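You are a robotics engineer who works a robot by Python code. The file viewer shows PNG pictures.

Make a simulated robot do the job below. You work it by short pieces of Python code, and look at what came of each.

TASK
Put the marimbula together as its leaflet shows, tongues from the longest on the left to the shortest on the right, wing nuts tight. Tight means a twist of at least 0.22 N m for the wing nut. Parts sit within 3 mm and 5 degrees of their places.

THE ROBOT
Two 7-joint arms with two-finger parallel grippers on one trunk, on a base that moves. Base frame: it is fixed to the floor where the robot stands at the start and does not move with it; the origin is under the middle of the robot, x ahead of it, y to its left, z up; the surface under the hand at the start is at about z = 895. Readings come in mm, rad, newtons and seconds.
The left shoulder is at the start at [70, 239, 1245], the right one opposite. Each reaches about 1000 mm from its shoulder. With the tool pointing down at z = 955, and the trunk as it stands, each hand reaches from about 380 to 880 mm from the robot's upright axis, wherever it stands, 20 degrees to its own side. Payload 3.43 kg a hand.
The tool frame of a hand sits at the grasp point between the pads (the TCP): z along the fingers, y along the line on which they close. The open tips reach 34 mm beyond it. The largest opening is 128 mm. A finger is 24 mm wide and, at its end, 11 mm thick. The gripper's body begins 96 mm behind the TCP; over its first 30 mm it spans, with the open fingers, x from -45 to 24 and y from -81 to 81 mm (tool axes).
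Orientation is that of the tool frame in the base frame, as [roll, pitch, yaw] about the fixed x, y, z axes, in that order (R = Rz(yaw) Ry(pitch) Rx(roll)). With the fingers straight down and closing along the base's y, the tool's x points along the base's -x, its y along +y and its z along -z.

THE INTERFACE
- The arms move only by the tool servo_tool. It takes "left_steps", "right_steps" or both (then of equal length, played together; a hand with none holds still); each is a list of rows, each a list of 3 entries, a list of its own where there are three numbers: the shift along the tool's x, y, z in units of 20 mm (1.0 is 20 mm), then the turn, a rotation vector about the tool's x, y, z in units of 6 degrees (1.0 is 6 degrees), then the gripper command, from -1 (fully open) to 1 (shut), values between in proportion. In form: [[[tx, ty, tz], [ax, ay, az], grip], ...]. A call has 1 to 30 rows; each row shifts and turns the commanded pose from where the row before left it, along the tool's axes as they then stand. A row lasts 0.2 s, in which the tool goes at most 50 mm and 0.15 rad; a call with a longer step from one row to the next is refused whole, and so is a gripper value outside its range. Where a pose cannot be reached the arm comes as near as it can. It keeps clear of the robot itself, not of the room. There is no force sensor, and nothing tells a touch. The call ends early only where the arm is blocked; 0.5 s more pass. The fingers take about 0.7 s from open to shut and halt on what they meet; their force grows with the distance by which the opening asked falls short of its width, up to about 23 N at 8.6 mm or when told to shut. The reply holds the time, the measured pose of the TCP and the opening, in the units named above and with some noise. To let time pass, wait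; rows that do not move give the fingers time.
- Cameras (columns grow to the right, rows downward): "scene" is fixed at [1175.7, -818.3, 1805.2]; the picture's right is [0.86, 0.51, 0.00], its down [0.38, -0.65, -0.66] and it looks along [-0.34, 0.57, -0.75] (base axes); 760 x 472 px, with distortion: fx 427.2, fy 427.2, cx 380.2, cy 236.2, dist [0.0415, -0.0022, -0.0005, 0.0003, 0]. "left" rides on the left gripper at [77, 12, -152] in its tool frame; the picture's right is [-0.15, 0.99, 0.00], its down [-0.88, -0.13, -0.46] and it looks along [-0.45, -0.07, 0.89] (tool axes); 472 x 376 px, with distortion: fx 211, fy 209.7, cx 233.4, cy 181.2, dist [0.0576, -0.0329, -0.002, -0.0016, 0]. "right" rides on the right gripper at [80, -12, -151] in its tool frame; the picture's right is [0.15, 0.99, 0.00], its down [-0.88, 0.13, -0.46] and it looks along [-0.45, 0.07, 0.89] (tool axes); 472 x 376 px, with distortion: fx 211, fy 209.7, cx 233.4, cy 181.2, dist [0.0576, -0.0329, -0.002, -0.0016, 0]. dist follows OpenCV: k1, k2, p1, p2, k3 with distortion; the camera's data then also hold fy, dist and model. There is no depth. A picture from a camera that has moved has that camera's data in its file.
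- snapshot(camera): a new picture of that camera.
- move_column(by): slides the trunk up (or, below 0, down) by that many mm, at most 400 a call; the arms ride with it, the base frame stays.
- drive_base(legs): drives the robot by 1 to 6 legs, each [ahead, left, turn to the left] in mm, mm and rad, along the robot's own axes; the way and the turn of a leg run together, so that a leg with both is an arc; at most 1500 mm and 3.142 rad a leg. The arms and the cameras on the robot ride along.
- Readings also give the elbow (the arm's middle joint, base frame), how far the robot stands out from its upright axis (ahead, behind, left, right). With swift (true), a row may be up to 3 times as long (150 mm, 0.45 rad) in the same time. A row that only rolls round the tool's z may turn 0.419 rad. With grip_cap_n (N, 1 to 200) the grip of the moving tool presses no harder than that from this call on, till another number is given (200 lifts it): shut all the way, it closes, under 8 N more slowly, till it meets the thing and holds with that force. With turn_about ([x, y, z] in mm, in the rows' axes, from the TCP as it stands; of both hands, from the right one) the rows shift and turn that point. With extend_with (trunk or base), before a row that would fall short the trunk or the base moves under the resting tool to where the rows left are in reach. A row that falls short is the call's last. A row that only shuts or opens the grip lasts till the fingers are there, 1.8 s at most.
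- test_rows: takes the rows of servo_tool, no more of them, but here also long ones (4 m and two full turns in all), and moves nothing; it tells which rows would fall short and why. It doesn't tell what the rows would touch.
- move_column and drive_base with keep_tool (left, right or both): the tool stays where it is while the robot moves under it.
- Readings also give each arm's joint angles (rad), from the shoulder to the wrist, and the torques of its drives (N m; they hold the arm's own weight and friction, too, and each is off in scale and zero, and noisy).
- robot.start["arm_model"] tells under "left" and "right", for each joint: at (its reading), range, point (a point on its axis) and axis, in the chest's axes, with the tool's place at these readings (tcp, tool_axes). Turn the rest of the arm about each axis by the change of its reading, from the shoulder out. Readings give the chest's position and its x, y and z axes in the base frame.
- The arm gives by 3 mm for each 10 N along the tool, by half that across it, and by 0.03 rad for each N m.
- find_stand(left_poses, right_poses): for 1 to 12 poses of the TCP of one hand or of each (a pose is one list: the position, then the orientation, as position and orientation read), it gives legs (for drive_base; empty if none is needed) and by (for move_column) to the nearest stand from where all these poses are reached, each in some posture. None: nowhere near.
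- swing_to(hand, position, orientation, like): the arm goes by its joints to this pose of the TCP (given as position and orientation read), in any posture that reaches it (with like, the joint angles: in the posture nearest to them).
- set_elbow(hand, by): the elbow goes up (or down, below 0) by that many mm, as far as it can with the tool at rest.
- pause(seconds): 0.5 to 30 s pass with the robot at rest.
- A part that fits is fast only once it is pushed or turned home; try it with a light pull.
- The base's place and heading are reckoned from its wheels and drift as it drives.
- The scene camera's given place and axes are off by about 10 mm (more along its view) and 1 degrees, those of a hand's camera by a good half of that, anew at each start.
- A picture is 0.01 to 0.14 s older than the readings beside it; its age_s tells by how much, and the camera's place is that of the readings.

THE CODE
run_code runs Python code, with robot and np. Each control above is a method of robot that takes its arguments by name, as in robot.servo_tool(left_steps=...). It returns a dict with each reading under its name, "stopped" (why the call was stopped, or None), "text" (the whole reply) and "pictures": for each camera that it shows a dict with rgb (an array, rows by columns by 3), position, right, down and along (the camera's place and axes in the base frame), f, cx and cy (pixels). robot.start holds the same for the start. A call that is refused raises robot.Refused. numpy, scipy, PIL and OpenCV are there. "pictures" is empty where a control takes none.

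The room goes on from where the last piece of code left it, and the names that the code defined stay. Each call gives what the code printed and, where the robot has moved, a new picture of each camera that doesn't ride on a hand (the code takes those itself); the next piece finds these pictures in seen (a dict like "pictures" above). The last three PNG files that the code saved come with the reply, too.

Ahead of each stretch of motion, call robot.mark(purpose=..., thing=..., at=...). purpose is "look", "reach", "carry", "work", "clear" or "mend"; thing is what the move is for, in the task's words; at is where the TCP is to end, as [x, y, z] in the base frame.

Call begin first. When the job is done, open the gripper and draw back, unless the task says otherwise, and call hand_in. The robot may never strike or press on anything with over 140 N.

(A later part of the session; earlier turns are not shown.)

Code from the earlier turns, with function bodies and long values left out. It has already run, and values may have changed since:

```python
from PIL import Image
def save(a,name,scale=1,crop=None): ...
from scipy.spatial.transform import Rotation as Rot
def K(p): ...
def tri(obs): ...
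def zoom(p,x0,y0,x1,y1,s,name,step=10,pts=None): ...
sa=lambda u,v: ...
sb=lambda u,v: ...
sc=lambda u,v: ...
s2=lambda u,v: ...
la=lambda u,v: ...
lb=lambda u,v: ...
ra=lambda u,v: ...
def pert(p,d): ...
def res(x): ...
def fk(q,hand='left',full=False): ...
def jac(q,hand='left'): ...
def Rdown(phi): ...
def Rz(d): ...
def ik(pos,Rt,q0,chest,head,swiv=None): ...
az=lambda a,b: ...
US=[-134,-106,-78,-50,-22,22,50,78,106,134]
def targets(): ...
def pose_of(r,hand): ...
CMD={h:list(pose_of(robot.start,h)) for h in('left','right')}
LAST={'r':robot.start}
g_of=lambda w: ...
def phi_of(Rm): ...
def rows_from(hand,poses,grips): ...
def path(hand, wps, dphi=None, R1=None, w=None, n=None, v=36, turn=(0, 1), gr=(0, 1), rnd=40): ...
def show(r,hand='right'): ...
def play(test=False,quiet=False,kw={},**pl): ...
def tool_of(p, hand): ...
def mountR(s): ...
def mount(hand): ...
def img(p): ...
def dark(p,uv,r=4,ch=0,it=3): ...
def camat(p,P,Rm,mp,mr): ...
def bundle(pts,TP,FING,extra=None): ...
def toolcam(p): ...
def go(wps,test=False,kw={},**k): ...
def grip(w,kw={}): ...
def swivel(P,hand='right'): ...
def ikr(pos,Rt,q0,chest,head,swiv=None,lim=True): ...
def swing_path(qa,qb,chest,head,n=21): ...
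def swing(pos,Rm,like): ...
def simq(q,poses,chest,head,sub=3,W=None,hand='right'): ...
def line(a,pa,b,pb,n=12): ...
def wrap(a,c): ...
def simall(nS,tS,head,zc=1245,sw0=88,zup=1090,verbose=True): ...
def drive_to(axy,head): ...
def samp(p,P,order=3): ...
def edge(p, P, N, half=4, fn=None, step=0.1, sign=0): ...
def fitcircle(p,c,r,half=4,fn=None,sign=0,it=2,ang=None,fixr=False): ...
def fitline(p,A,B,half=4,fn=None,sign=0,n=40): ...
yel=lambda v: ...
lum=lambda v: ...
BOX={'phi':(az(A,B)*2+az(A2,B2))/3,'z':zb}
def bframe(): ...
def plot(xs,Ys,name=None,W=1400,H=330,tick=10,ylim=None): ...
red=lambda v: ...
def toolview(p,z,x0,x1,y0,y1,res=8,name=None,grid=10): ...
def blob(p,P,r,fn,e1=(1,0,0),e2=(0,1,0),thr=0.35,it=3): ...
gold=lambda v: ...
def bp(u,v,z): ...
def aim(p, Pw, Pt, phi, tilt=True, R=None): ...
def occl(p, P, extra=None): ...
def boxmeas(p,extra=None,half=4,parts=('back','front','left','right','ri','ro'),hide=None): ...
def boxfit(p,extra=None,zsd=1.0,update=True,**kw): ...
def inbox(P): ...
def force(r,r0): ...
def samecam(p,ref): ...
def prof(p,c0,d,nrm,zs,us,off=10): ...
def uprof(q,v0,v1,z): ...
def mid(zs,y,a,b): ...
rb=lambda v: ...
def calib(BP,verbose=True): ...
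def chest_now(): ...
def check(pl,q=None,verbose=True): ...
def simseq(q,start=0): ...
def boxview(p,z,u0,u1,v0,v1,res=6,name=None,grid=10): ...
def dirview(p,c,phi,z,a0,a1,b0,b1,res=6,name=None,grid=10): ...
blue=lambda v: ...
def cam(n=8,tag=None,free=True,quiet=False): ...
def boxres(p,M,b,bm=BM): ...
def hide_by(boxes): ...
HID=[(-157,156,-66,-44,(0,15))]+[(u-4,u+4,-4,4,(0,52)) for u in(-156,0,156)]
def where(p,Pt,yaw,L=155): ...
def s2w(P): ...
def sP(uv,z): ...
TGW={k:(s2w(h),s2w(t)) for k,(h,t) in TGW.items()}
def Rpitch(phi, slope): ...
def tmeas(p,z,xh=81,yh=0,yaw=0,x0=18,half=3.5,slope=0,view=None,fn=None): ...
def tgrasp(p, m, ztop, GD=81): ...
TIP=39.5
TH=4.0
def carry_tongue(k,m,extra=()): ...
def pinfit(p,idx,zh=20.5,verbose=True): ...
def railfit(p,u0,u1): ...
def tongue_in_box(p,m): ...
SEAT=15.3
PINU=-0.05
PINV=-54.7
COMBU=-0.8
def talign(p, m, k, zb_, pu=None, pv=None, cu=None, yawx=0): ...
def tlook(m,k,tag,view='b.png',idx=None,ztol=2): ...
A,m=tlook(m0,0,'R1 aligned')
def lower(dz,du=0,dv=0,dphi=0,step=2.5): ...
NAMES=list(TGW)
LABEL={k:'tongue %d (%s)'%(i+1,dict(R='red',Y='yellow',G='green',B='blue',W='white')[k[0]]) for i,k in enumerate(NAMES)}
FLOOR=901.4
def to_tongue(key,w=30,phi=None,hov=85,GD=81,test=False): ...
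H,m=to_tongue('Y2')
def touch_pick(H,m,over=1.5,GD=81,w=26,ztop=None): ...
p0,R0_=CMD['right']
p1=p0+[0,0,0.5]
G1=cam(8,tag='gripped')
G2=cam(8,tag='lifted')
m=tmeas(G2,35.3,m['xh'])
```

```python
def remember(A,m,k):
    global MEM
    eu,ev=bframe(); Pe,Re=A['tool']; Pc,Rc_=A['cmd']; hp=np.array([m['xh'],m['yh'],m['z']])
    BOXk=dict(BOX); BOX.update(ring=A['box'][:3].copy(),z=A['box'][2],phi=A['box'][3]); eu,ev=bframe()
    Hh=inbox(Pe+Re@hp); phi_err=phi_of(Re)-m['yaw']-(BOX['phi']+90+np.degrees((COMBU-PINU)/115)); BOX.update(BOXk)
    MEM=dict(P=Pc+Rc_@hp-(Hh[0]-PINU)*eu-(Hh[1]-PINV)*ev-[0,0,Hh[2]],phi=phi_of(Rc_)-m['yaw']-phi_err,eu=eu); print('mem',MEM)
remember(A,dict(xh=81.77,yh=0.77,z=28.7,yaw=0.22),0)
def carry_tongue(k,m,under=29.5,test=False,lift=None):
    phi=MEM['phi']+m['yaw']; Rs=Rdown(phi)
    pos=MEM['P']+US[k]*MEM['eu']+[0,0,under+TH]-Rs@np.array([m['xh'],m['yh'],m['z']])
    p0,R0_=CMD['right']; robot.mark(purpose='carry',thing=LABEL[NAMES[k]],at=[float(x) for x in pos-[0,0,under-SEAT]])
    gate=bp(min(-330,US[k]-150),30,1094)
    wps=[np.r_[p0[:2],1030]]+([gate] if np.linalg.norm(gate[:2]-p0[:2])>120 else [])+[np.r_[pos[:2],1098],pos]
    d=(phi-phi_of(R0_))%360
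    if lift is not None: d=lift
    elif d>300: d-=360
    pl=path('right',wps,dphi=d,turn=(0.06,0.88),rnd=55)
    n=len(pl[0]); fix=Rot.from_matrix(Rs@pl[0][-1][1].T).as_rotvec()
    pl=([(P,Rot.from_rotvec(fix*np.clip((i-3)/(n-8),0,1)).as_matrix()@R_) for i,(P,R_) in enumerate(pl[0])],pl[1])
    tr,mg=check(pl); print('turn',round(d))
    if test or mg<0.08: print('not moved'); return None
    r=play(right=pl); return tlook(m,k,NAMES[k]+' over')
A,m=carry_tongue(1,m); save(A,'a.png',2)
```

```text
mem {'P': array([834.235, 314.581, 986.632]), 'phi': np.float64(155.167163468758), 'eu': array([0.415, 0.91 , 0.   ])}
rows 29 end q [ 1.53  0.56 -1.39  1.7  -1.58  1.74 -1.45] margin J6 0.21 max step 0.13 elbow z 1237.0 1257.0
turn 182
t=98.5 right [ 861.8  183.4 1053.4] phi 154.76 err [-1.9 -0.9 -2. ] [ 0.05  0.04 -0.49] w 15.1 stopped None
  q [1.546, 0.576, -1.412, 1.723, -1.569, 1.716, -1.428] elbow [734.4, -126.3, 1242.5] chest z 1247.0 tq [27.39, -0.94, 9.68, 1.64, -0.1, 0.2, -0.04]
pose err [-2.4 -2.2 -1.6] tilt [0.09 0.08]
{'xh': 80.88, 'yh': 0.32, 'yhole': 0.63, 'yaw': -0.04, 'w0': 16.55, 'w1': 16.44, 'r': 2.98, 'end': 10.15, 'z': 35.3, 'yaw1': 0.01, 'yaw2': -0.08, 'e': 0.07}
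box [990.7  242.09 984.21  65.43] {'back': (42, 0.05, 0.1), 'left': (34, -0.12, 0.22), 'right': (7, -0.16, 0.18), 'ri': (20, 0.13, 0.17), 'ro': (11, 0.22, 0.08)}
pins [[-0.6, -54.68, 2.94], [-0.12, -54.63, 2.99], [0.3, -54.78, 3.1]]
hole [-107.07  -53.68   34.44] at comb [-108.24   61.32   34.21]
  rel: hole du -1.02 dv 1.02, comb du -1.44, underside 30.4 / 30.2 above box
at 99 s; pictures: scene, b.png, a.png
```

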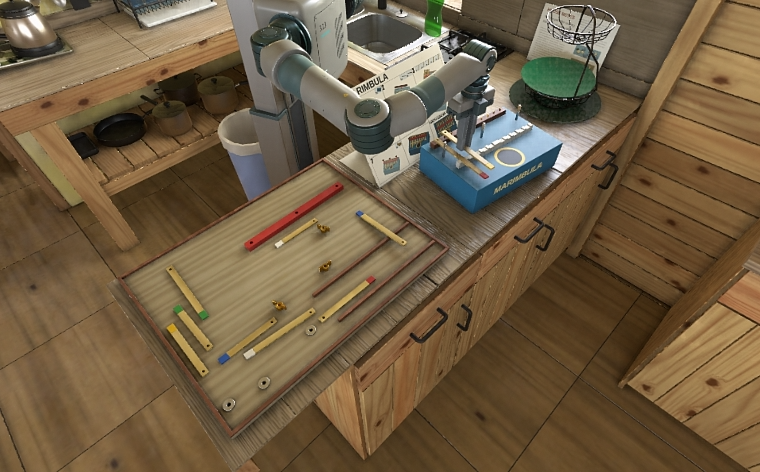

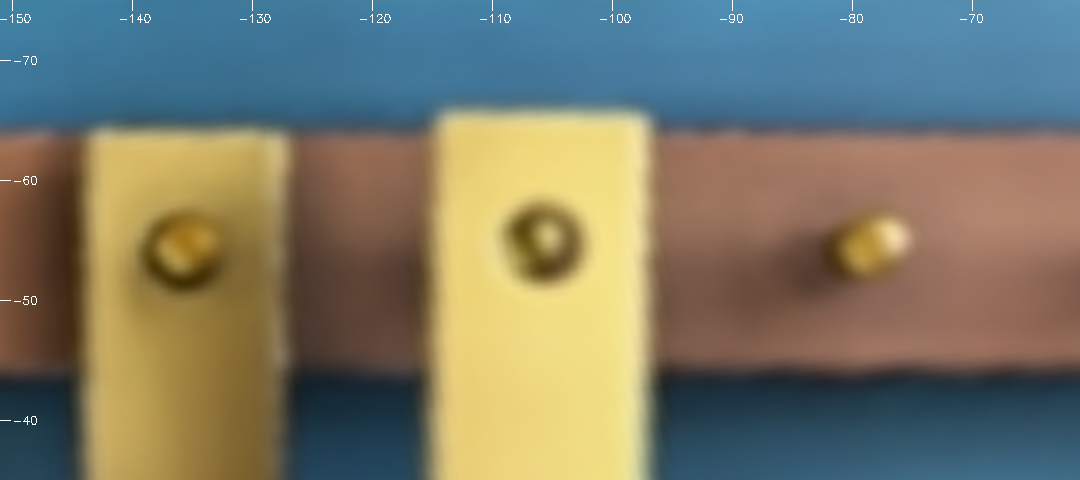

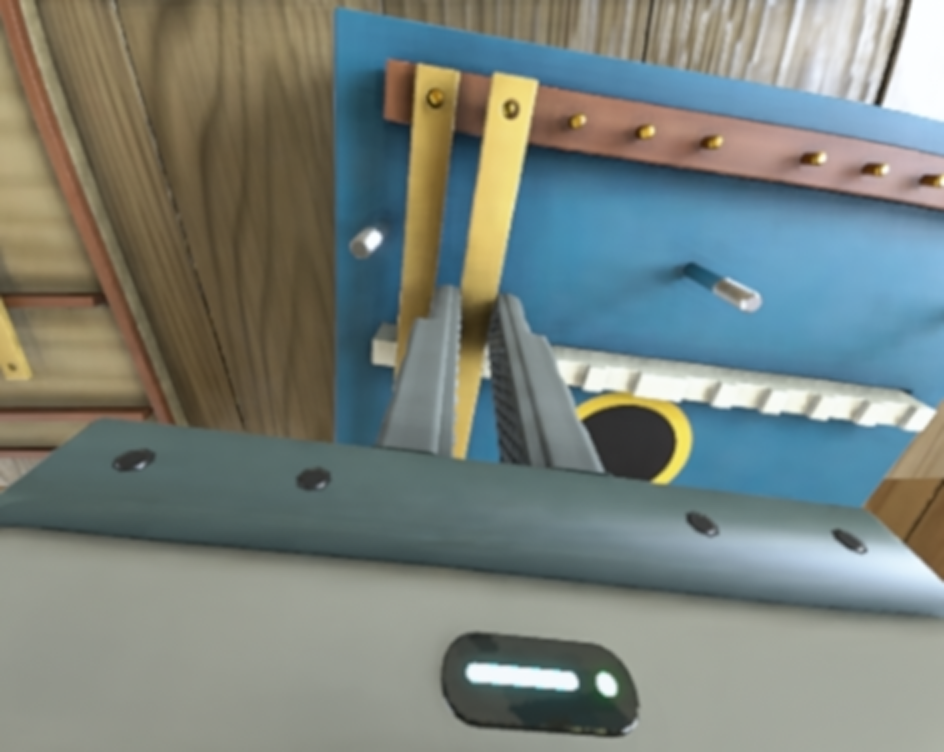

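```python
PINU=-0.8; COMBU=-0.8
def engage(A,m,k,zb_=21.8):
    pos,Rm=talign(A,m,k,zb_); p0=CMD['right'][0]; dz=p0[2]-pos[2]; print('corr',(pos-p0).round(2),round(phi_of(Rm)-phi_of(CMD['right'][1]),2))
    zs_=[p0[2]-0.5,p0[2]-1.5]+list(np.linspace(p0[2]-1.5,pos[2],4)[1:]); r0=LAST['r']
    r=play(right=([(np.r_[pos[:2],z],Rm) for z in zs_],[1.]*len(zs_))); print('F',force(r,r0))
    B,mb=tlook(m,k,NAMES[k]+' engaged'); return B,mb
def rel(B,m,mb,k):
    mm=dict(mb); mm['xh']=m['xh']+ (mb['xh']+mb['end']-m['xh']-m['end']); Hh,E=tongue_in_box(B,mm); return mm,Hh,E
B,mb=engage(A,m,1); rel(B,m,mb,1)
```

```text
corr [-0.47  1.42 -8.64] 0.59
t=99.9 right [ 863.2  185.4 1043.9] phi 155.27 err [-0.1 -0.3 -2.9] [ 0.12  0.2  -0.56] w 15.1 stopped None
  q [1.534, 0.571, -1.419, 1.719, -1.581, 1.705, -1.436] elbow [732.0, -123.4, 1238.0] chest z 1247.0 tq [27.1, -0.68, 9.83, 1.63, -0.27, 0.15, -0.06]
F [-0.3  0.2  0.3]
pose err [-0.3 -1.3 -2.3] tilt [0.08 0.24]
{'xh': 80.84, 'yh': 0.28, 'yhole': 0.39, 'yaw': -0.1, 'w0': 16.51, 'w1': 16.54, 'r': 3.04, 'end': 10.21, 'z': 35.3, 'yaw1': -0.11, 'yaw2': -0.09, 'e': 0.06}
box [991.79 242.49 984.23  65.43] {'back': (38, 0.06, 0.1), 'left': (33, -0.1, 0.16), 'right': (6, -0.09, 0.06), 'ri': (16, 0.16, 0.11), 'ro': (9, 0.19, 0.06)}
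pins [[-0.19, -54.64, 2.88], [0.16, -54.74, 2.94], [0.44, -54.6, 2.99]]
hole [-105.93  -54.04   25.28] at comb [-106.01   60.96   24.77]
  rel: hole du 0.87 dv 0.66, comb du 0.79, underside 21.3 / 20.8 above box
hole [-105.93  -54.1    25.28] at comb [-106.01   60.9    24.77]
at 100 s; pictures: scene, b.png
```

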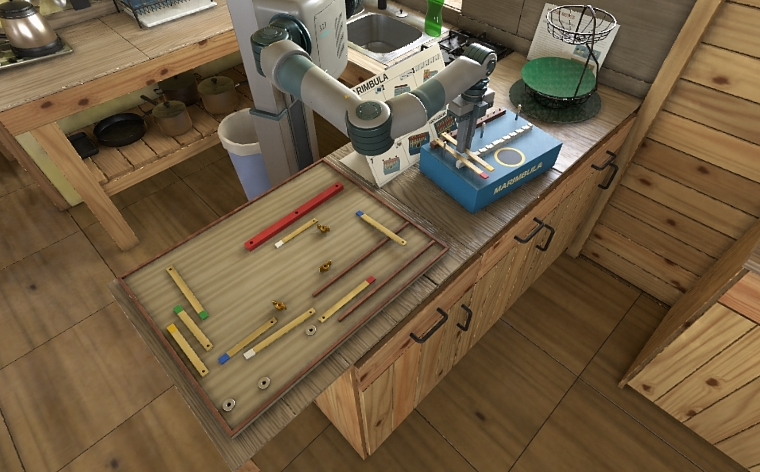

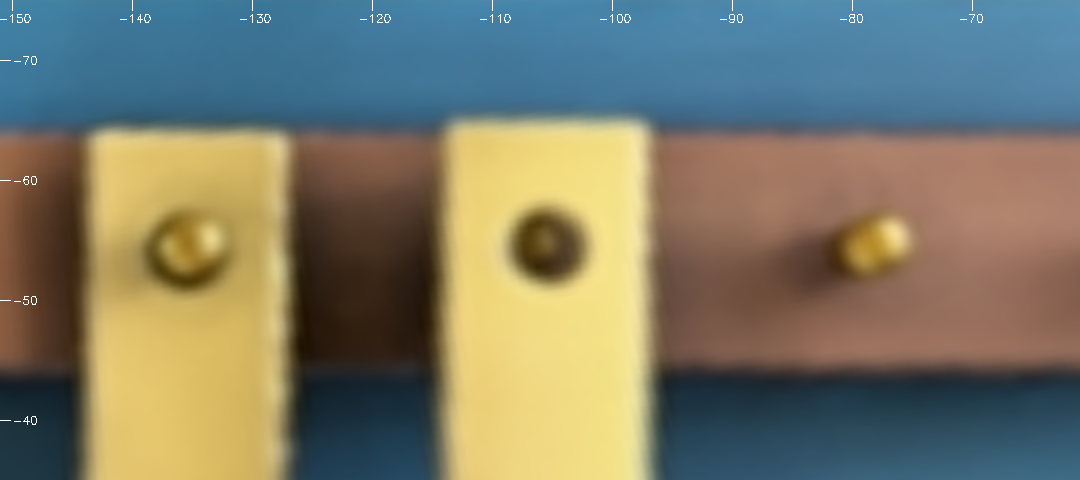

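```python
robot.mark(purpose='carry',thing=LABEL['Y2'],at=[float(x) for x in CMD['right'][0]-[0,0,7]])
r=lower(7.5,-0.7,-0.3,step=2)
B,mb=tlook(m,1,'Y2 seated'); rel(B,m,mb,1); boxview(B,BOX['z']+19,-160,-70,-75,110,5,'a.png')
```

```text
t=100.9 right [ 861.   185.6 1040. ] phi 155.27 err [-1.7  0.4  0.7] [-0.05 -0.04 -0.56] w 15.1 stopped None
  q [1.525, 0.574, -1.422, 1.73, -1.593, 1.696, -1.431] elbow [729.3, -125.1, 1234.2] chest z 1247.1 tq [24.41, -0.19, 7.88, 1.85, -0.04, 0.36, -0.1]
F [1.4 1.  4.4]
pose err [-1.7 -0.4  0. ] tilt [-0.05 -0.03]
{'xh': 80.88, 'yh': 0.32, 'yhole': -0.92, 'yaw': -0.08, 'w0': 16.52, 'w1': 16.52, 'r': 2.97, 'end': 10.16, 'z': 35.3, 'yaw1': -0.08, 'yaw2': -0.08, 'e': 0.04}
box [991.18 243.   984.66  65.45] {'back': (36, 0.03, 0.06), 'left': (32, -0.06, 0.11), 'right': (5, -0.25, 0.06), 'ri': (15, 0.28, 0.23), 'ro': (8, 0.32, 0.06)}
pins [[-0.23, -54.5, 2.94], [0.3, -54.59, 3.02], [0.67, -54.66, 3.05]]
hole [-106.64  -55.11   19.3 ] at comb [-106.65   59.89   19.39]
  rel: hole du 0.16 dv -0.41, comb du 0.15, underside 15.3 / 15.4 above box
hole [-106.64  -55.12   19.3 ] at comb [-106.65   59.88   19.39]
at 101 s; pictures: scene, b.png, a.png
```

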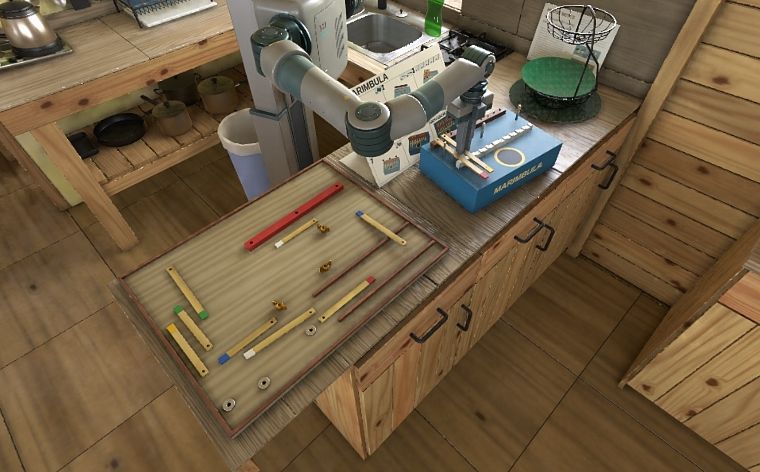

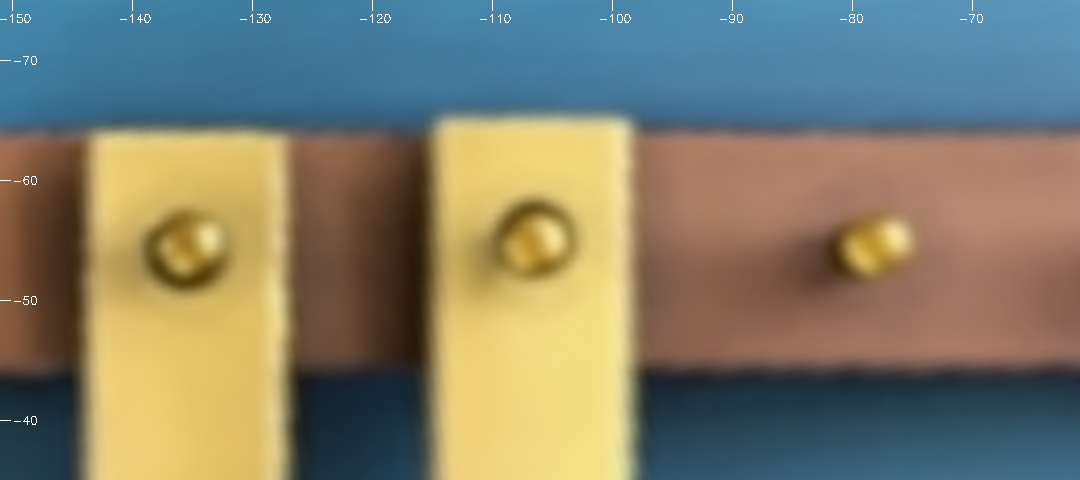

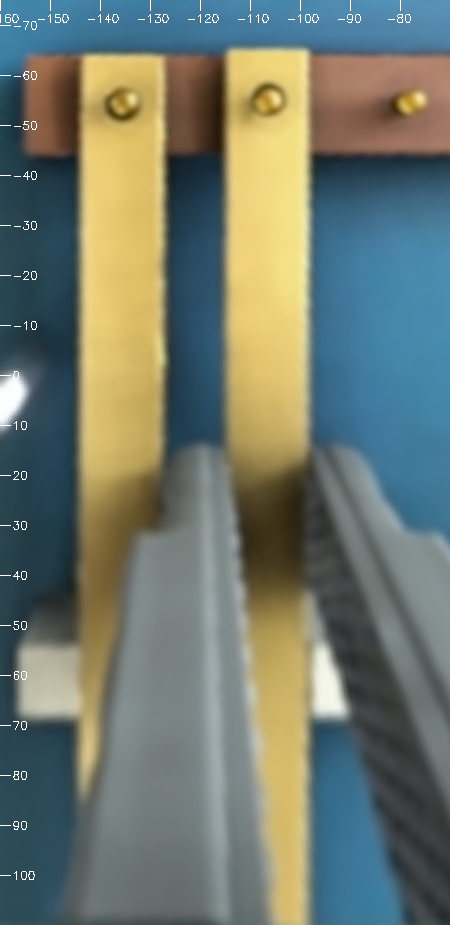

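```python
def release(k,w=18.7,du=0.4,up=1.6):
    eu,ev=bframe(); p0,R0_=CMD['right']; g=g_of(w)
    robot.mark(purpose='clear',thing=LABEL[NAMES[k]],at=[float(x) for x in p0+[0,0,60]])
    p1=p0+[0,0,up]+du*eu
    r=play(right=([(p0+[0,0,up],R0_),(p1,R0_),(p1,R0_),(p1,R0_),(p1+[0,0,3],R0_),(p1+[0,0,8],R0_),(p1+[0,0,14],R0_)],[1,g,g,g,g,g,g]))
    HID.append((US[k]-9,US[k]+9,-66,160-9*k,(14,20)))
    B2=cam(8,tag='released'); boxfit(B2,None,hide=hide_by(HID)); boxview(B2,BOX['z']+19,US[k]-70,US[k]+50,-75,110,5,'c.png'); return B2
remember(B,mb,1)
B2=release(1)
```

```text
mem {'P': array([833.391, 314.713, 984.7  ]), 'phi': np.float64(155.91821475849642), 'eu': array([0.416, 0.91 , 0.   ])}
t=103.1 right [ 862.1  185.  1052.2] phi 155.33 err [-0.8 -0.6 -2.7] [ 0.25  0.2  -0.5 ] w 19.1 stopped None
  q [1.543, 0.572, -1.41, 1.719, -1.569, 1.716, -1.438] elbow [732.2, -127.3, 1240.2] chest z 1247.0 tq [27.61, -0.81, 9.81, 1.78, -0.07, 0.32, 0.06]
pose err [-1.1 -1.6 -2.5] tilt [0.22 0.29]
box [991.08 242.67 984.16  65.42] {'back': (42, 0.04, 0.05), 'left': (34, -0.12, 0.22), 'right': (7, -0.11, 0.05), 'ri': (16, 0.2, 0.15), 'ro': (10, 0.25, 0.07)}
at 103 s; pictures: scene, c.png
```

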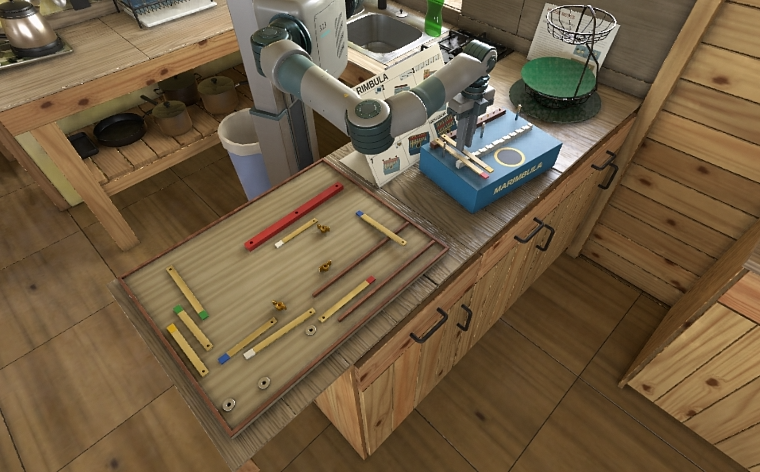

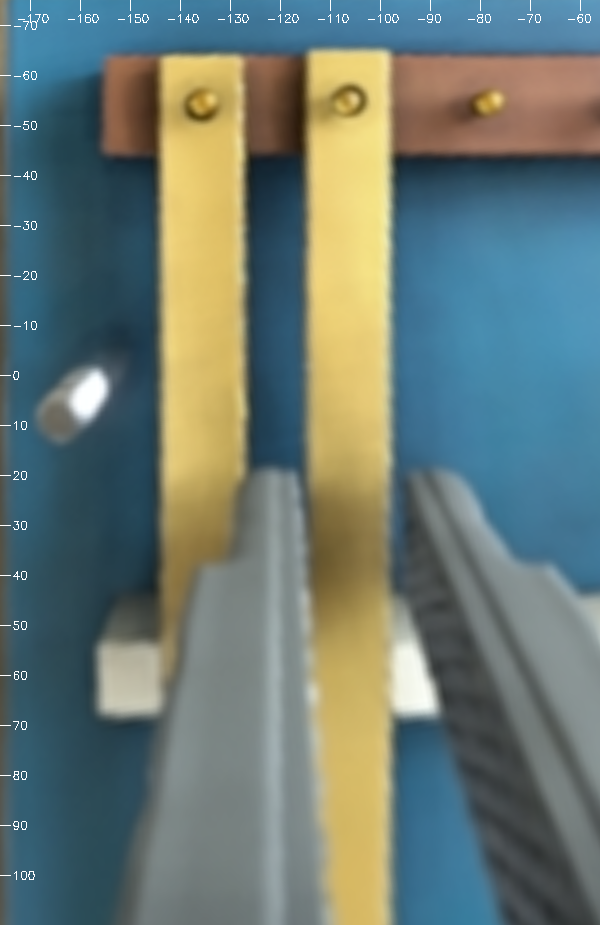

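```python
def reach_to(gpt,Rg,ph,w,hov,thing,at,test=False):
    p0,R0_=CMD['right']; ub=inbox(p0)[0]
    robot.mark(purpose='reach',thing=thing,at=[float(x) for x in at])
    pl=path('right',[np.r_[p0[:2],max(1098,p0[2]+25)],bp(min(-215,ub-60),20,1092),gpt-Rg[:,2]*hov+[3,0,2]],dphi=ph-phi_of(R0_),w=w,turn=(0.07,1),gr=(0.15,0.8),rnd=45)
    n=len(pl[0]); fix=Rot.from_matrix(Rg@pl[0][-1][1].T).as_rotvec()
    pl=([(P,Rot.from_rotvec(fix*np.clip((i-3)/(n-4),0,1)).as_matrix()@R_) for i,(P,R_) in enumerate(pl[0])],pl[1])
    tr,mg=check(pl)
    if test or mg<0.08: print('not moved'); return None
    r=play(right=pl); return cam(10,tag=thing+' hover')
h,t=[x.copy() for x in TGW['G3']]; h[2]=t[2]=FLOOR+4.2; dr=(t-h)/np.linalg.norm(t-h); gpt=h+81*dr; ph=az(h,t); print(ph)
H=reach_to(gpt,Rdown(ph),ph,30,85,LABEL['G3'],gpt+[0,0,35]); save(H,'b.png',2)
Pe,Re=H['tool']; ht=Re.T@(h-Pe); print(ht); toolview(H,ht[2],-100,125,-25,25,6,'a.png')
```

```text
-18.781752172031627
rows 27 end q [ 1.51  2.22 -1.61  1.6  -1.54  1.49 -0.17] margin J4 0.21 max step 0.13 elbow z 1247.0 1261.0
t=109.6 right [ 423.  -544.8  989.2] phi -19.02 err [-2.6  2.1 -3.4] [ 0.06  0.46 -0.24] w 30.0 stopped None
  q [1.508, 2.229, -1.628, 1.614, -1.539, 1.468, -0.155] elbow [142.1, -357.8, 1260.7] chest z 1249.1 tq [-9.77, 0.66, 9.61, 1.22, -0.1, 0.13, 0.02]
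pose err [-3.2  1.9 -3.1] tilt [0.   0.41]
[-79.658   1.809  84.493]
at 110 s; pictures: scene, b.png, a.png
```

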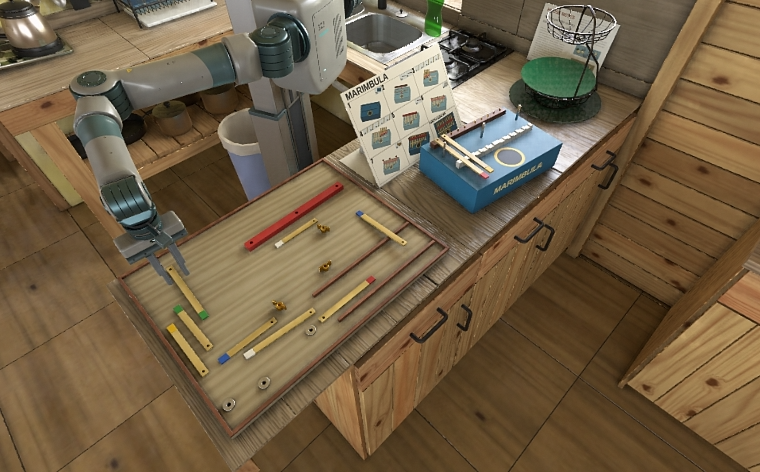

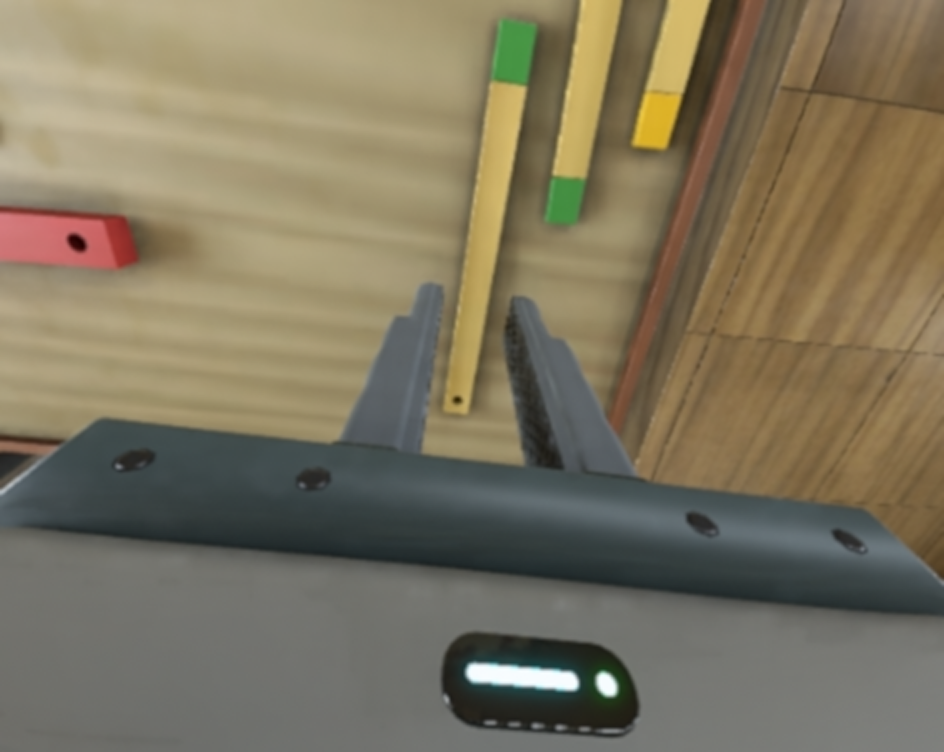

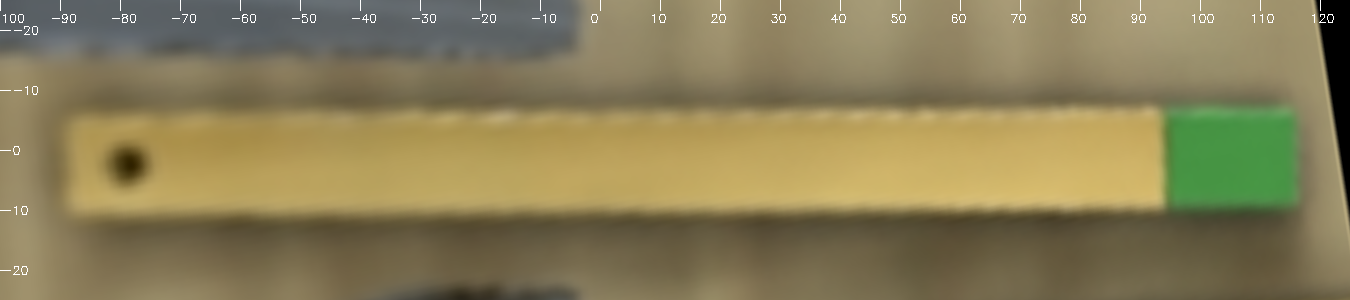

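```python
def rmeas(p,z,xc=93,y0=0,yaw=0,x0=18,half=3,fn=None,D=173.6):
    T=toolcam(p); fn=fn or (lambda v:v[...,0]+0.5*v[...,1]-0.5*v[...,2])
    for it in range(2):
        yl=lambda x:y0+np.tan(np.radians(yaw))*x; x1=xc-5
        a1=fitline(T,[x0,yl(x0)-8,z],[x1,yl(x1)-8,z],half if it==0 else 2,fn,1,n=70); a2=fitline(T,[x0,yl(x0)+8,z],[x1,yl(x1)+8,z],half if it==0 else 2,fn,-1,n=70)
        A=(a1[0]+a2[0])/2;B=(a1[1]+a2[1])/2; yaw=az(A,B); y0=A[1]-np.tan(np.radians(yaw))*A[0]
        e=fitline(T,[xc,yl(xc)-5,z],[xc,yl(xc)+5,z],4,lambda v:v[...,0],1,n=12); xc=(e[0][0]+e[1][0])/2
    yl=lambda x:y0+np.tan(np.radians(yaw))*x
    a3=fitline(T,[-75,yl(-75)+8,z],[-45,yl(-45)+8,z],2,fn,-1,n=30); a3y=(a3[0][1]+a3[1][1])/2-yl(-60)
    out=dict(xc=xc,y0=y0,yaw=yaw,xh=xc-D,yh=yl(xc-D),z=z,w0=a2[0][1]-a1[0][1],w1=a2[1][1]-a1[1][1],far_half=a3y,yaw1=az(a1[0],a1[1]),yaw2=az(a2[0],a2[1]))
    print({k:round(float(v),2) for k,v in out.items()}); return out
m=rmeas(H,84.5,94,1.5,x0=-60)
pos,Rm=tgrasp(H,m,35.3-1.5,-81); r0=LAST['r']
pl=path('right',[pos+[0,0,22],pos+[0,0,5]],R1=Rm,v=16,w=26,turn=(0,0.6),rnd=10); pl=(pl[0]+[(pos+[0,0,2.2],Rm),(pos,Rm)],pl[1]+[pl[1][-1]]*2)
r=play(right=pl); G=cam(10,tag='pre'); print('F',force(r,r0),'held back',(G['tool'][0]-G['cmd'][0])[2]-(H['tool'][0]-H['cmd'][0])[2],G['tool'][0][2])
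m=rmeas(G,35.3,93,0); toolview(G,35.3,-100,110,-20,20,6.5,'a.png')
```

```text
{'xc': 93.98, 'y0': 1.85, 'yaw': -0.32, 'xh': -79.62, 'yh': 2.3, 'z': 84.5, 'w0': 17.0, 'w1': 16.76, 'far_half': 8.47, 'yaw1': -0.27, 'yaw2': -0.37}
t=111.1 right [ 421.8 -546.7  940.8] phi -19.02 err [-4.1  2.4 -1.1] [ 0.06  0.46 -0.56] w 26.6 stopped None
  q [1.553, 2.211, -1.765, 1.59, -1.567, 1.37, -0.162] elbow [147.2, -360.7, 1246.8] chest z 1249.1 tq [-9.36, -0.52, 8.27, 0.73, -0.04, 0.2, -0.05]
pose err [-4.7  2.  -0.7] tilt [0.09 0.44]
F [-1.5  1.7  5.6] held back 2.3158628480235848 941.1561569788558
{'xc': 93.57, 'y0': -0.27, 'yaw': -0.28, 'xh': -80.03, 'yh': 0.12, 'z': 35.3, 'w0': 16.74, 'w1': 16.66, 'far_half': 8.42, 'yaw1': -0.25, 'yaw2': -0.31}
at 111 s; pictures: scene, a.png
```

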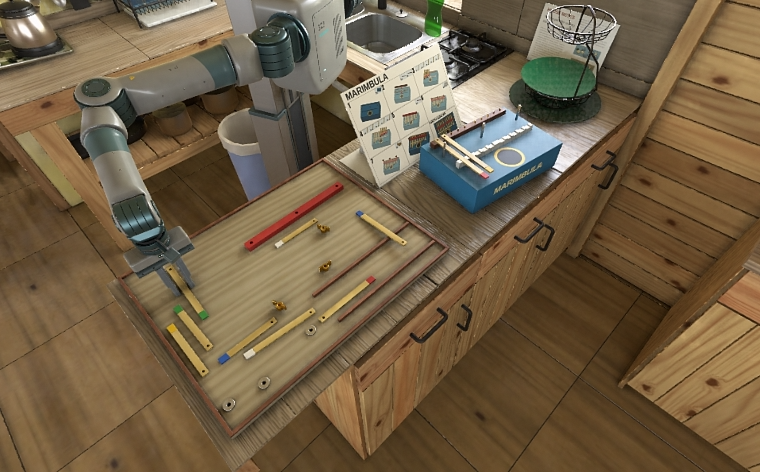

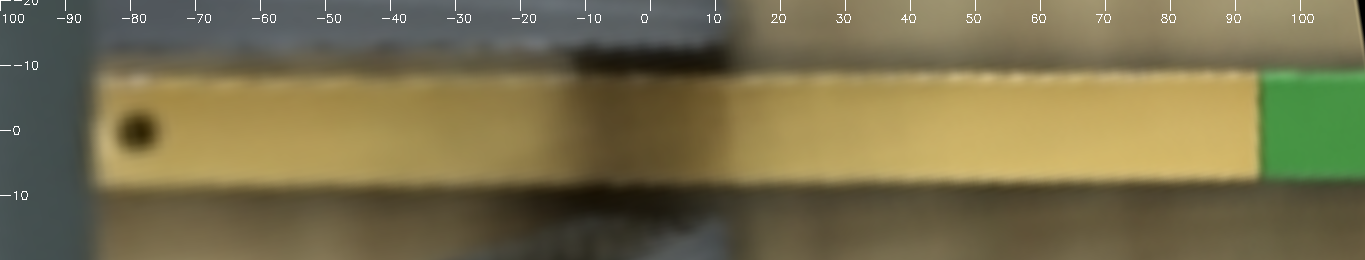

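```python
k=2
robot.mark(purpose='carry',thing=LABEL['G3'],at=[float(x) for x in bp(US[2],26,1039)])
p0,R0_=CMD['right']; p1=p0+[0,0,1.2]
r=play(right=([(p1,R0_),(p1,R0_)],[1.,1.]))
G1=cam(8,tag='gripped'); m=rmeas(G1,35.3,93.5,0,D=173.0)
phi=MEM['phi']-180+m['yaw']; Rs=Rdown(phi)
pos=MEM['P']+US[k]*MEM['eu']+[0,0,31+TH]-Rs@np.array([m['xh'],m['yh'],m['z']])
wps=[np.r_[p1[:2],1030],bp(-330,30,1094),np.r_[pos[:2],1098],pos]
pl=path('right',wps,R1=Rs,turn=(0.06,0.88),rnd=55); tr,mg=check(pl)
if mg>0.08:
    r=play(right=pl); A=cam(12,tag='G3 over'); save(A,'a.png',2.5)
    m=rmeas(A,35.3,m['xc'],m['y0'],m['yaw'],fn=lambda v:v[...,1]+v[...,0]*0.3-0.8*v[...,2],D=173.0,half=2.5)
    tv=[[[x,y,z] for x in(-85,107) for y in(-9,9) for z in(35,39)]]
    boxfit(A,tv,zsd=2,hide=hide_by(HID)); tongue_in_box(A,dict(m,yaw=m['yaw']))
    boxview(A,BOX['z']+20,-190,60,-75,140,5,'b.png')
```

```text
t=111.6 right [ 422.2 -547.1  940.8] phi -19.02 err [-3.7  2.  -2.3] [ 0.18  0.42 -0.56] w 14.9 stopped None
  q [1.553, 2.211, -1.763, 1.588, -1.566, 1.37, -0.164] elbow [149.6, -362.6, 1247.0] chest z 1249.0 tq [-9.62, -1.18, 9.4, 0.29, -0.03, 0.19, -0.02]
pose err [-4.3  1.6 -1.9] tilt [0.17 0.42]
{'xc': 93.67, 'y0': 0.03, 'yaw': -0.16, 'xh': -79.33, 'yh': 0.25, 'z': 35.3, 'w0': 16.79, 'w1': 16.7, 'far_half': 8.4, 'yaw1': -0.12, 'yaw2': -0.19}
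rows 30 end q [ 1.5   0.49 -1.35  1.63 -1.62  1.76  1.68] margin J6 0.18 max step 0.11 elbow z 1229.0 1277.0
t=119.0 right [ 874.   212.1 1053.6] phi -24.58 err [ 0.6  0.7 -1.4] [-0.01  0.19 -0.34] w 14.9 stopped None
  q [1.583, 0.51, -1.466, 1.646, -1.552, 1.679, 1.696] elbow [739.1, -99.1, 1254.8] chest z 1246.1 tq [28.12, -1.28, 9.66, 1.46, -0.13, 0.25, 0.0]
pose err [ 0.8 -0.8 -1.3] tilt [0.04 0.2 ]
{'xc': 93.56, 'y0': -0.02, 'yaw': -0.01, 'xh': -79.44, 'yh': -0.01, 'z': 35.3, 'w0': 16.74, 'w1': 16.68, 'far_half': 8.58, 'yaw1': 0.02, 'yaw2': -0.04}
box [988.5  244.11 984.59  65.43] {'left': (29, 0.01, 0.07), 'ri': (38, 0.18, 0.09), 'ro': (36, -0.09, 0.09)}
hole [-78.06 -49.53  34.03] at comb [ -78.16 -164.53   34.43]
at 119 s; pictures: scene, a.png, b.png
```

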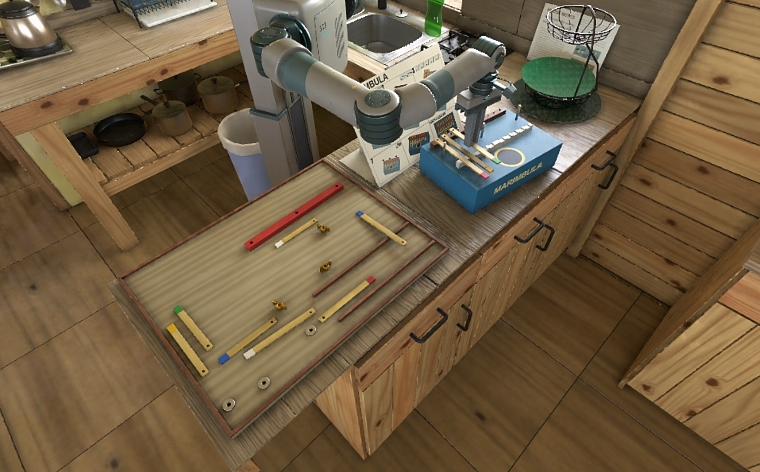

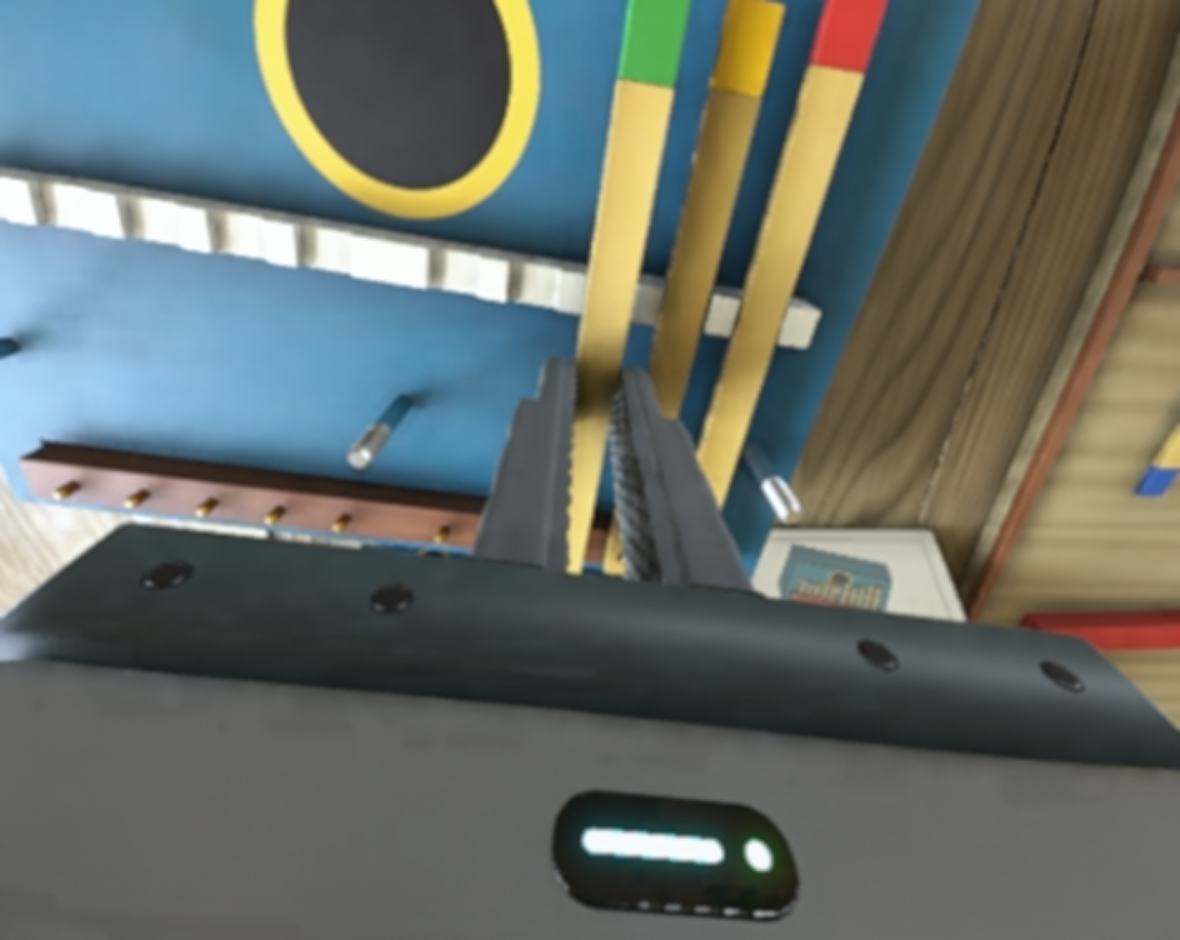

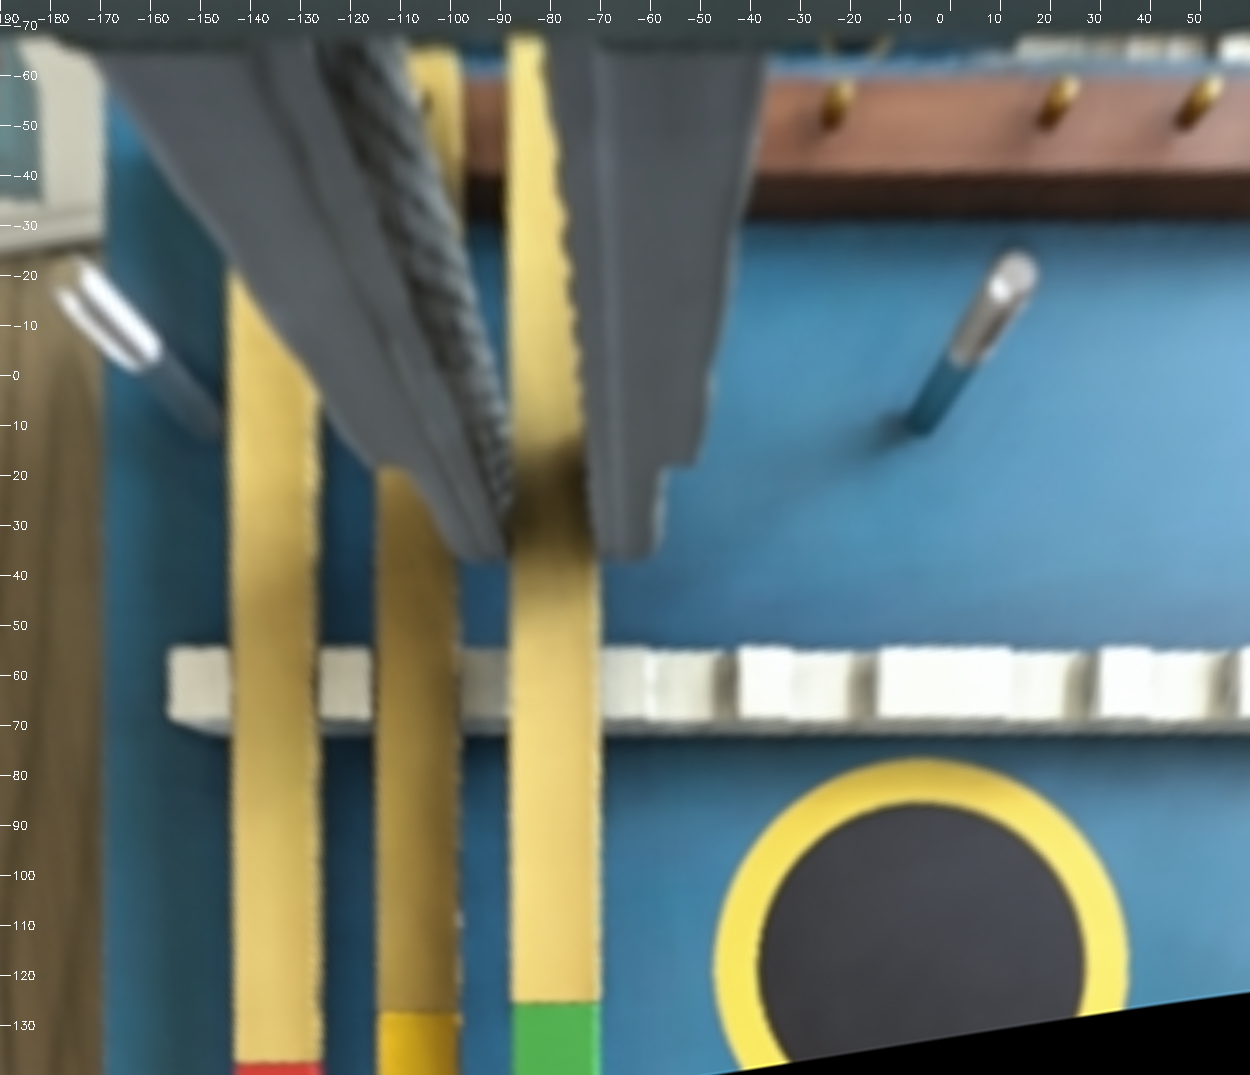

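```python
def rlook(m,k,tag):
    A=cam(12,tag=tag); m=rmeas(A,35.3,m['xc'],m['y0'],m['yaw'],fn=lambda v:v[...,1]+v[...,0]*0.3-0.8*v[...,2],D=173.0,half=2.5)
    boxfit(A,[[[x,y,z] for x in(-85,107) for y in(-9,9) for z in(35,39)]],zsd=2,hide=hide_by(HID))
    Pe,Re=A['tool']; Hh=inbox(Pe+Re@[m['xh'],m['yh'],m['z']]); E=inbox(Pe+Re@[m['xh']+115,m['yh']+115*np.tan(np.radians(m['yaw'])),m['z']])
    z=BOX['z']+19.3; e=fitline(A,bp(-111,127,z),bp(-102,127,z),4,None,n=10); e1=fitline(A,bp(-139,137,z),bp(-130,137,z),4,lambda v:v[...,1],1,n=10)
    t2=fitline(A,bp(-98,-62,z),bp(-98,-46,z),2,lambda v:v[...,1],-1,n=15) if False else None
    Q=[]
    for i in(4,5,6):
        P,rr=blob(A,bp(US[i]-.3,PINV,BOX['z']+20.5),7,gold,*bframe(),thr=0.3); Q.append((inbox(P)[:2]-[US[i],0]).round(2).tolist())
    print('hole',Hh.round(2),'comb',E.round(2),'cap2 v %.2f cap1 v %.2f'%(inbox((e[0]+e[1])/2)[1],inbox((e1[0]+e1[1])/2)[1]),'pins',Q)
    boxview(A,BOX['z']+19.5,-130,0,-70,135,5.5,'b.png'); return A,m,Hh,E
def ralign(A,m,hu,hv,cu,zb_):
    phi=BOX['phi']-90+np.degrees((cu-hu)/115)+m['yaw']; Pe,Re=A['tool']
    return aim(A,bp(hu,hv,BOX['z']+zb_+TH),[m['xh'],m['yh'],m['z']],None,R=Rz(phi-phi_of(Re))@Re)
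A,m,Hh,E=rlook(m,2,'G3 over')
pos,Rm=ralign(A,m,-78.25,-54.4,-79.0,26.5); print(pos-CMD['right'][0],phi_of(Rm)-phi_of(CMD['right'][1]))
r=go(pos,R1=Rm,n=3)
A,m,Hh,E=rlook(m,2,'G3 aligned')
```

```text
pose err [ 0.8 -0.8 -1.3] tilt [0.04 0.2 ]
{'xc': 93.56, 'y0': -0.02, 'yaw': -0.01, 'xh': -79.44, 'yh': -0.01, 'z': 35.3, 'w0': 16.74, 'w1': 16.68, 'far_half': 8.58, 'yaw1': 0.01, 'yaw2': -0.03}
box [988.5  244.11 984.6   65.43] {'left': (29, 0.02, 0.08), 'ri': (38, 0.17, 0.08), 'ro': (36, -0.09, 0.1)}
hole [-78.05 -49.53  34.03] comb [-77.96  65.47  33.63] cap2 v 127.82 cap1 v 137.48 pins [[-0.11, -54.22], [-0.26, -54.92], [0.04, -54.76]]
[-4.754  1.311 -3.525] -0.4213978626700019
t=120.1 right [ 868.8  212.9 1050.9] phi -24.58 err [ 0.1  0.2 -0.6] [-0.01  0.19  0.08] w 14.9 stopped None
  q [1.578, 0.51, -1.468, 1.663, -1.553, 1.676, 1.712] elbow [740.4, -100.9, 1252.4] chest z 1246.1 tq [27.93, -1.38, 9.48, 1.77, -0.1, 0.29, 0.01]
pose err [-0.1 -0.7 -1.2] tilt [-0.03  0.2 ]
{'xc': 93.57, 'y0': 0.03, 'yaw': -0.03, 'xh': -79.43, 'yh': 0.08, 'z': 35.3, 'w0': 16.64, 'w1': 16.68, 'far_half': 8.53, 'yaw1': -0.05, 'yaw2': -0.02}
box [987.94 243.81 984.13  65.4 ] {'left': (28, 0.01, 0.09), 'ri': (34, 0.15, 0.07), 'ro': (34, -0.12, 0.1)}
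hole [-78.77 -54.89  31.12] comb [-78.65  60.11  30.79] cap2 v 127.84 cap1 v 137.56 pins [[-0.46, -54.61], [0.08, -55.13], [-0.57, -54.02]]
at 120 s; pictures: scene, b.png
```

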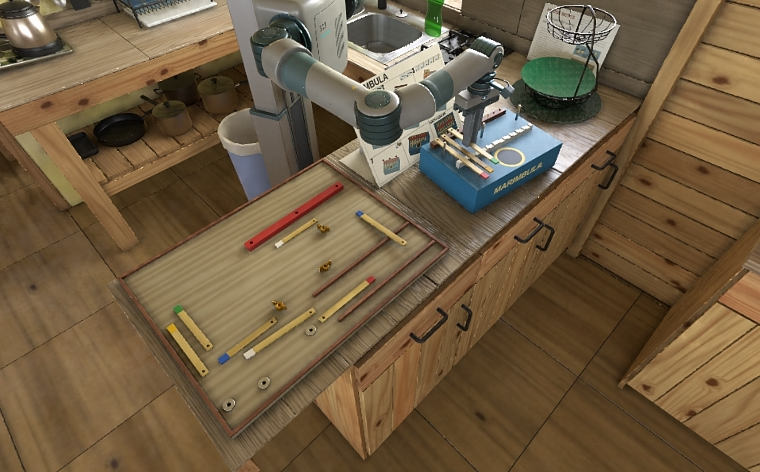

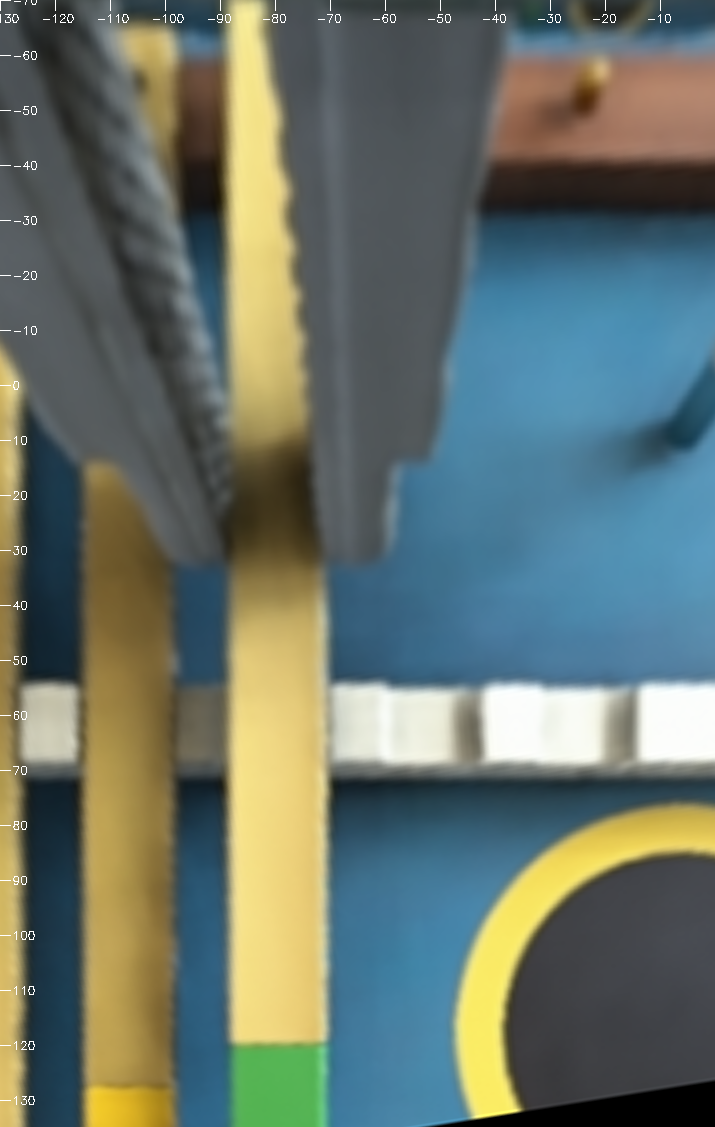

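```python
r=lower(6.5,0.15,0.6,-0.3,step=2)
A,m,Hh,E=rlook(m,2,'G3 engaged')
```

```text
t=121.4 right [ 868.9  212.7 1043.4] phi -25.10 err [-0.4  0.1 -1.6] [-0.09  0.17 -0.13] w 14.9 stopped None
  q [1.569, 0.513, -1.471, 1.667, -1.562, 1.669, 1.723] elbow [741.7, -102.1, 1247.0] chest z 1246.1 tq [27.6, -0.78, 8.68, 1.89, -0.25, 0.09, -0.09]
F [-0.   0.9  1. ]
pose err [-1.1 -1.  -1.7] tilt [-0.07  0.2 ]
{'xc': 93.57, 'y0': 0.01, 'yaw': -0.01, 'xh': -79.43, 'yh': 0.03, 'z': 35.3, 'w0': 16.67, 'w1': 16.68, 'far_half': 8.63, 'yaw1': -0.01, 'yaw2': -0.01}
box [988.35 243.82 984.4   65.33] {'left': (27, 0.0, 0.05), 'ri': (34, 0.16, 0.09), 'ro': (32, -0.14, 0.09)}
hole [-78.93 -55.26  23.82] comb [-79.85  59.74  23.51] cap2 v 127.88 cap1 v 137.36 pins [[-0.14, -55.16], [0.09, -55.04], [0.07, -54.94]]
at 121 s; pictures: scene, b.png
```

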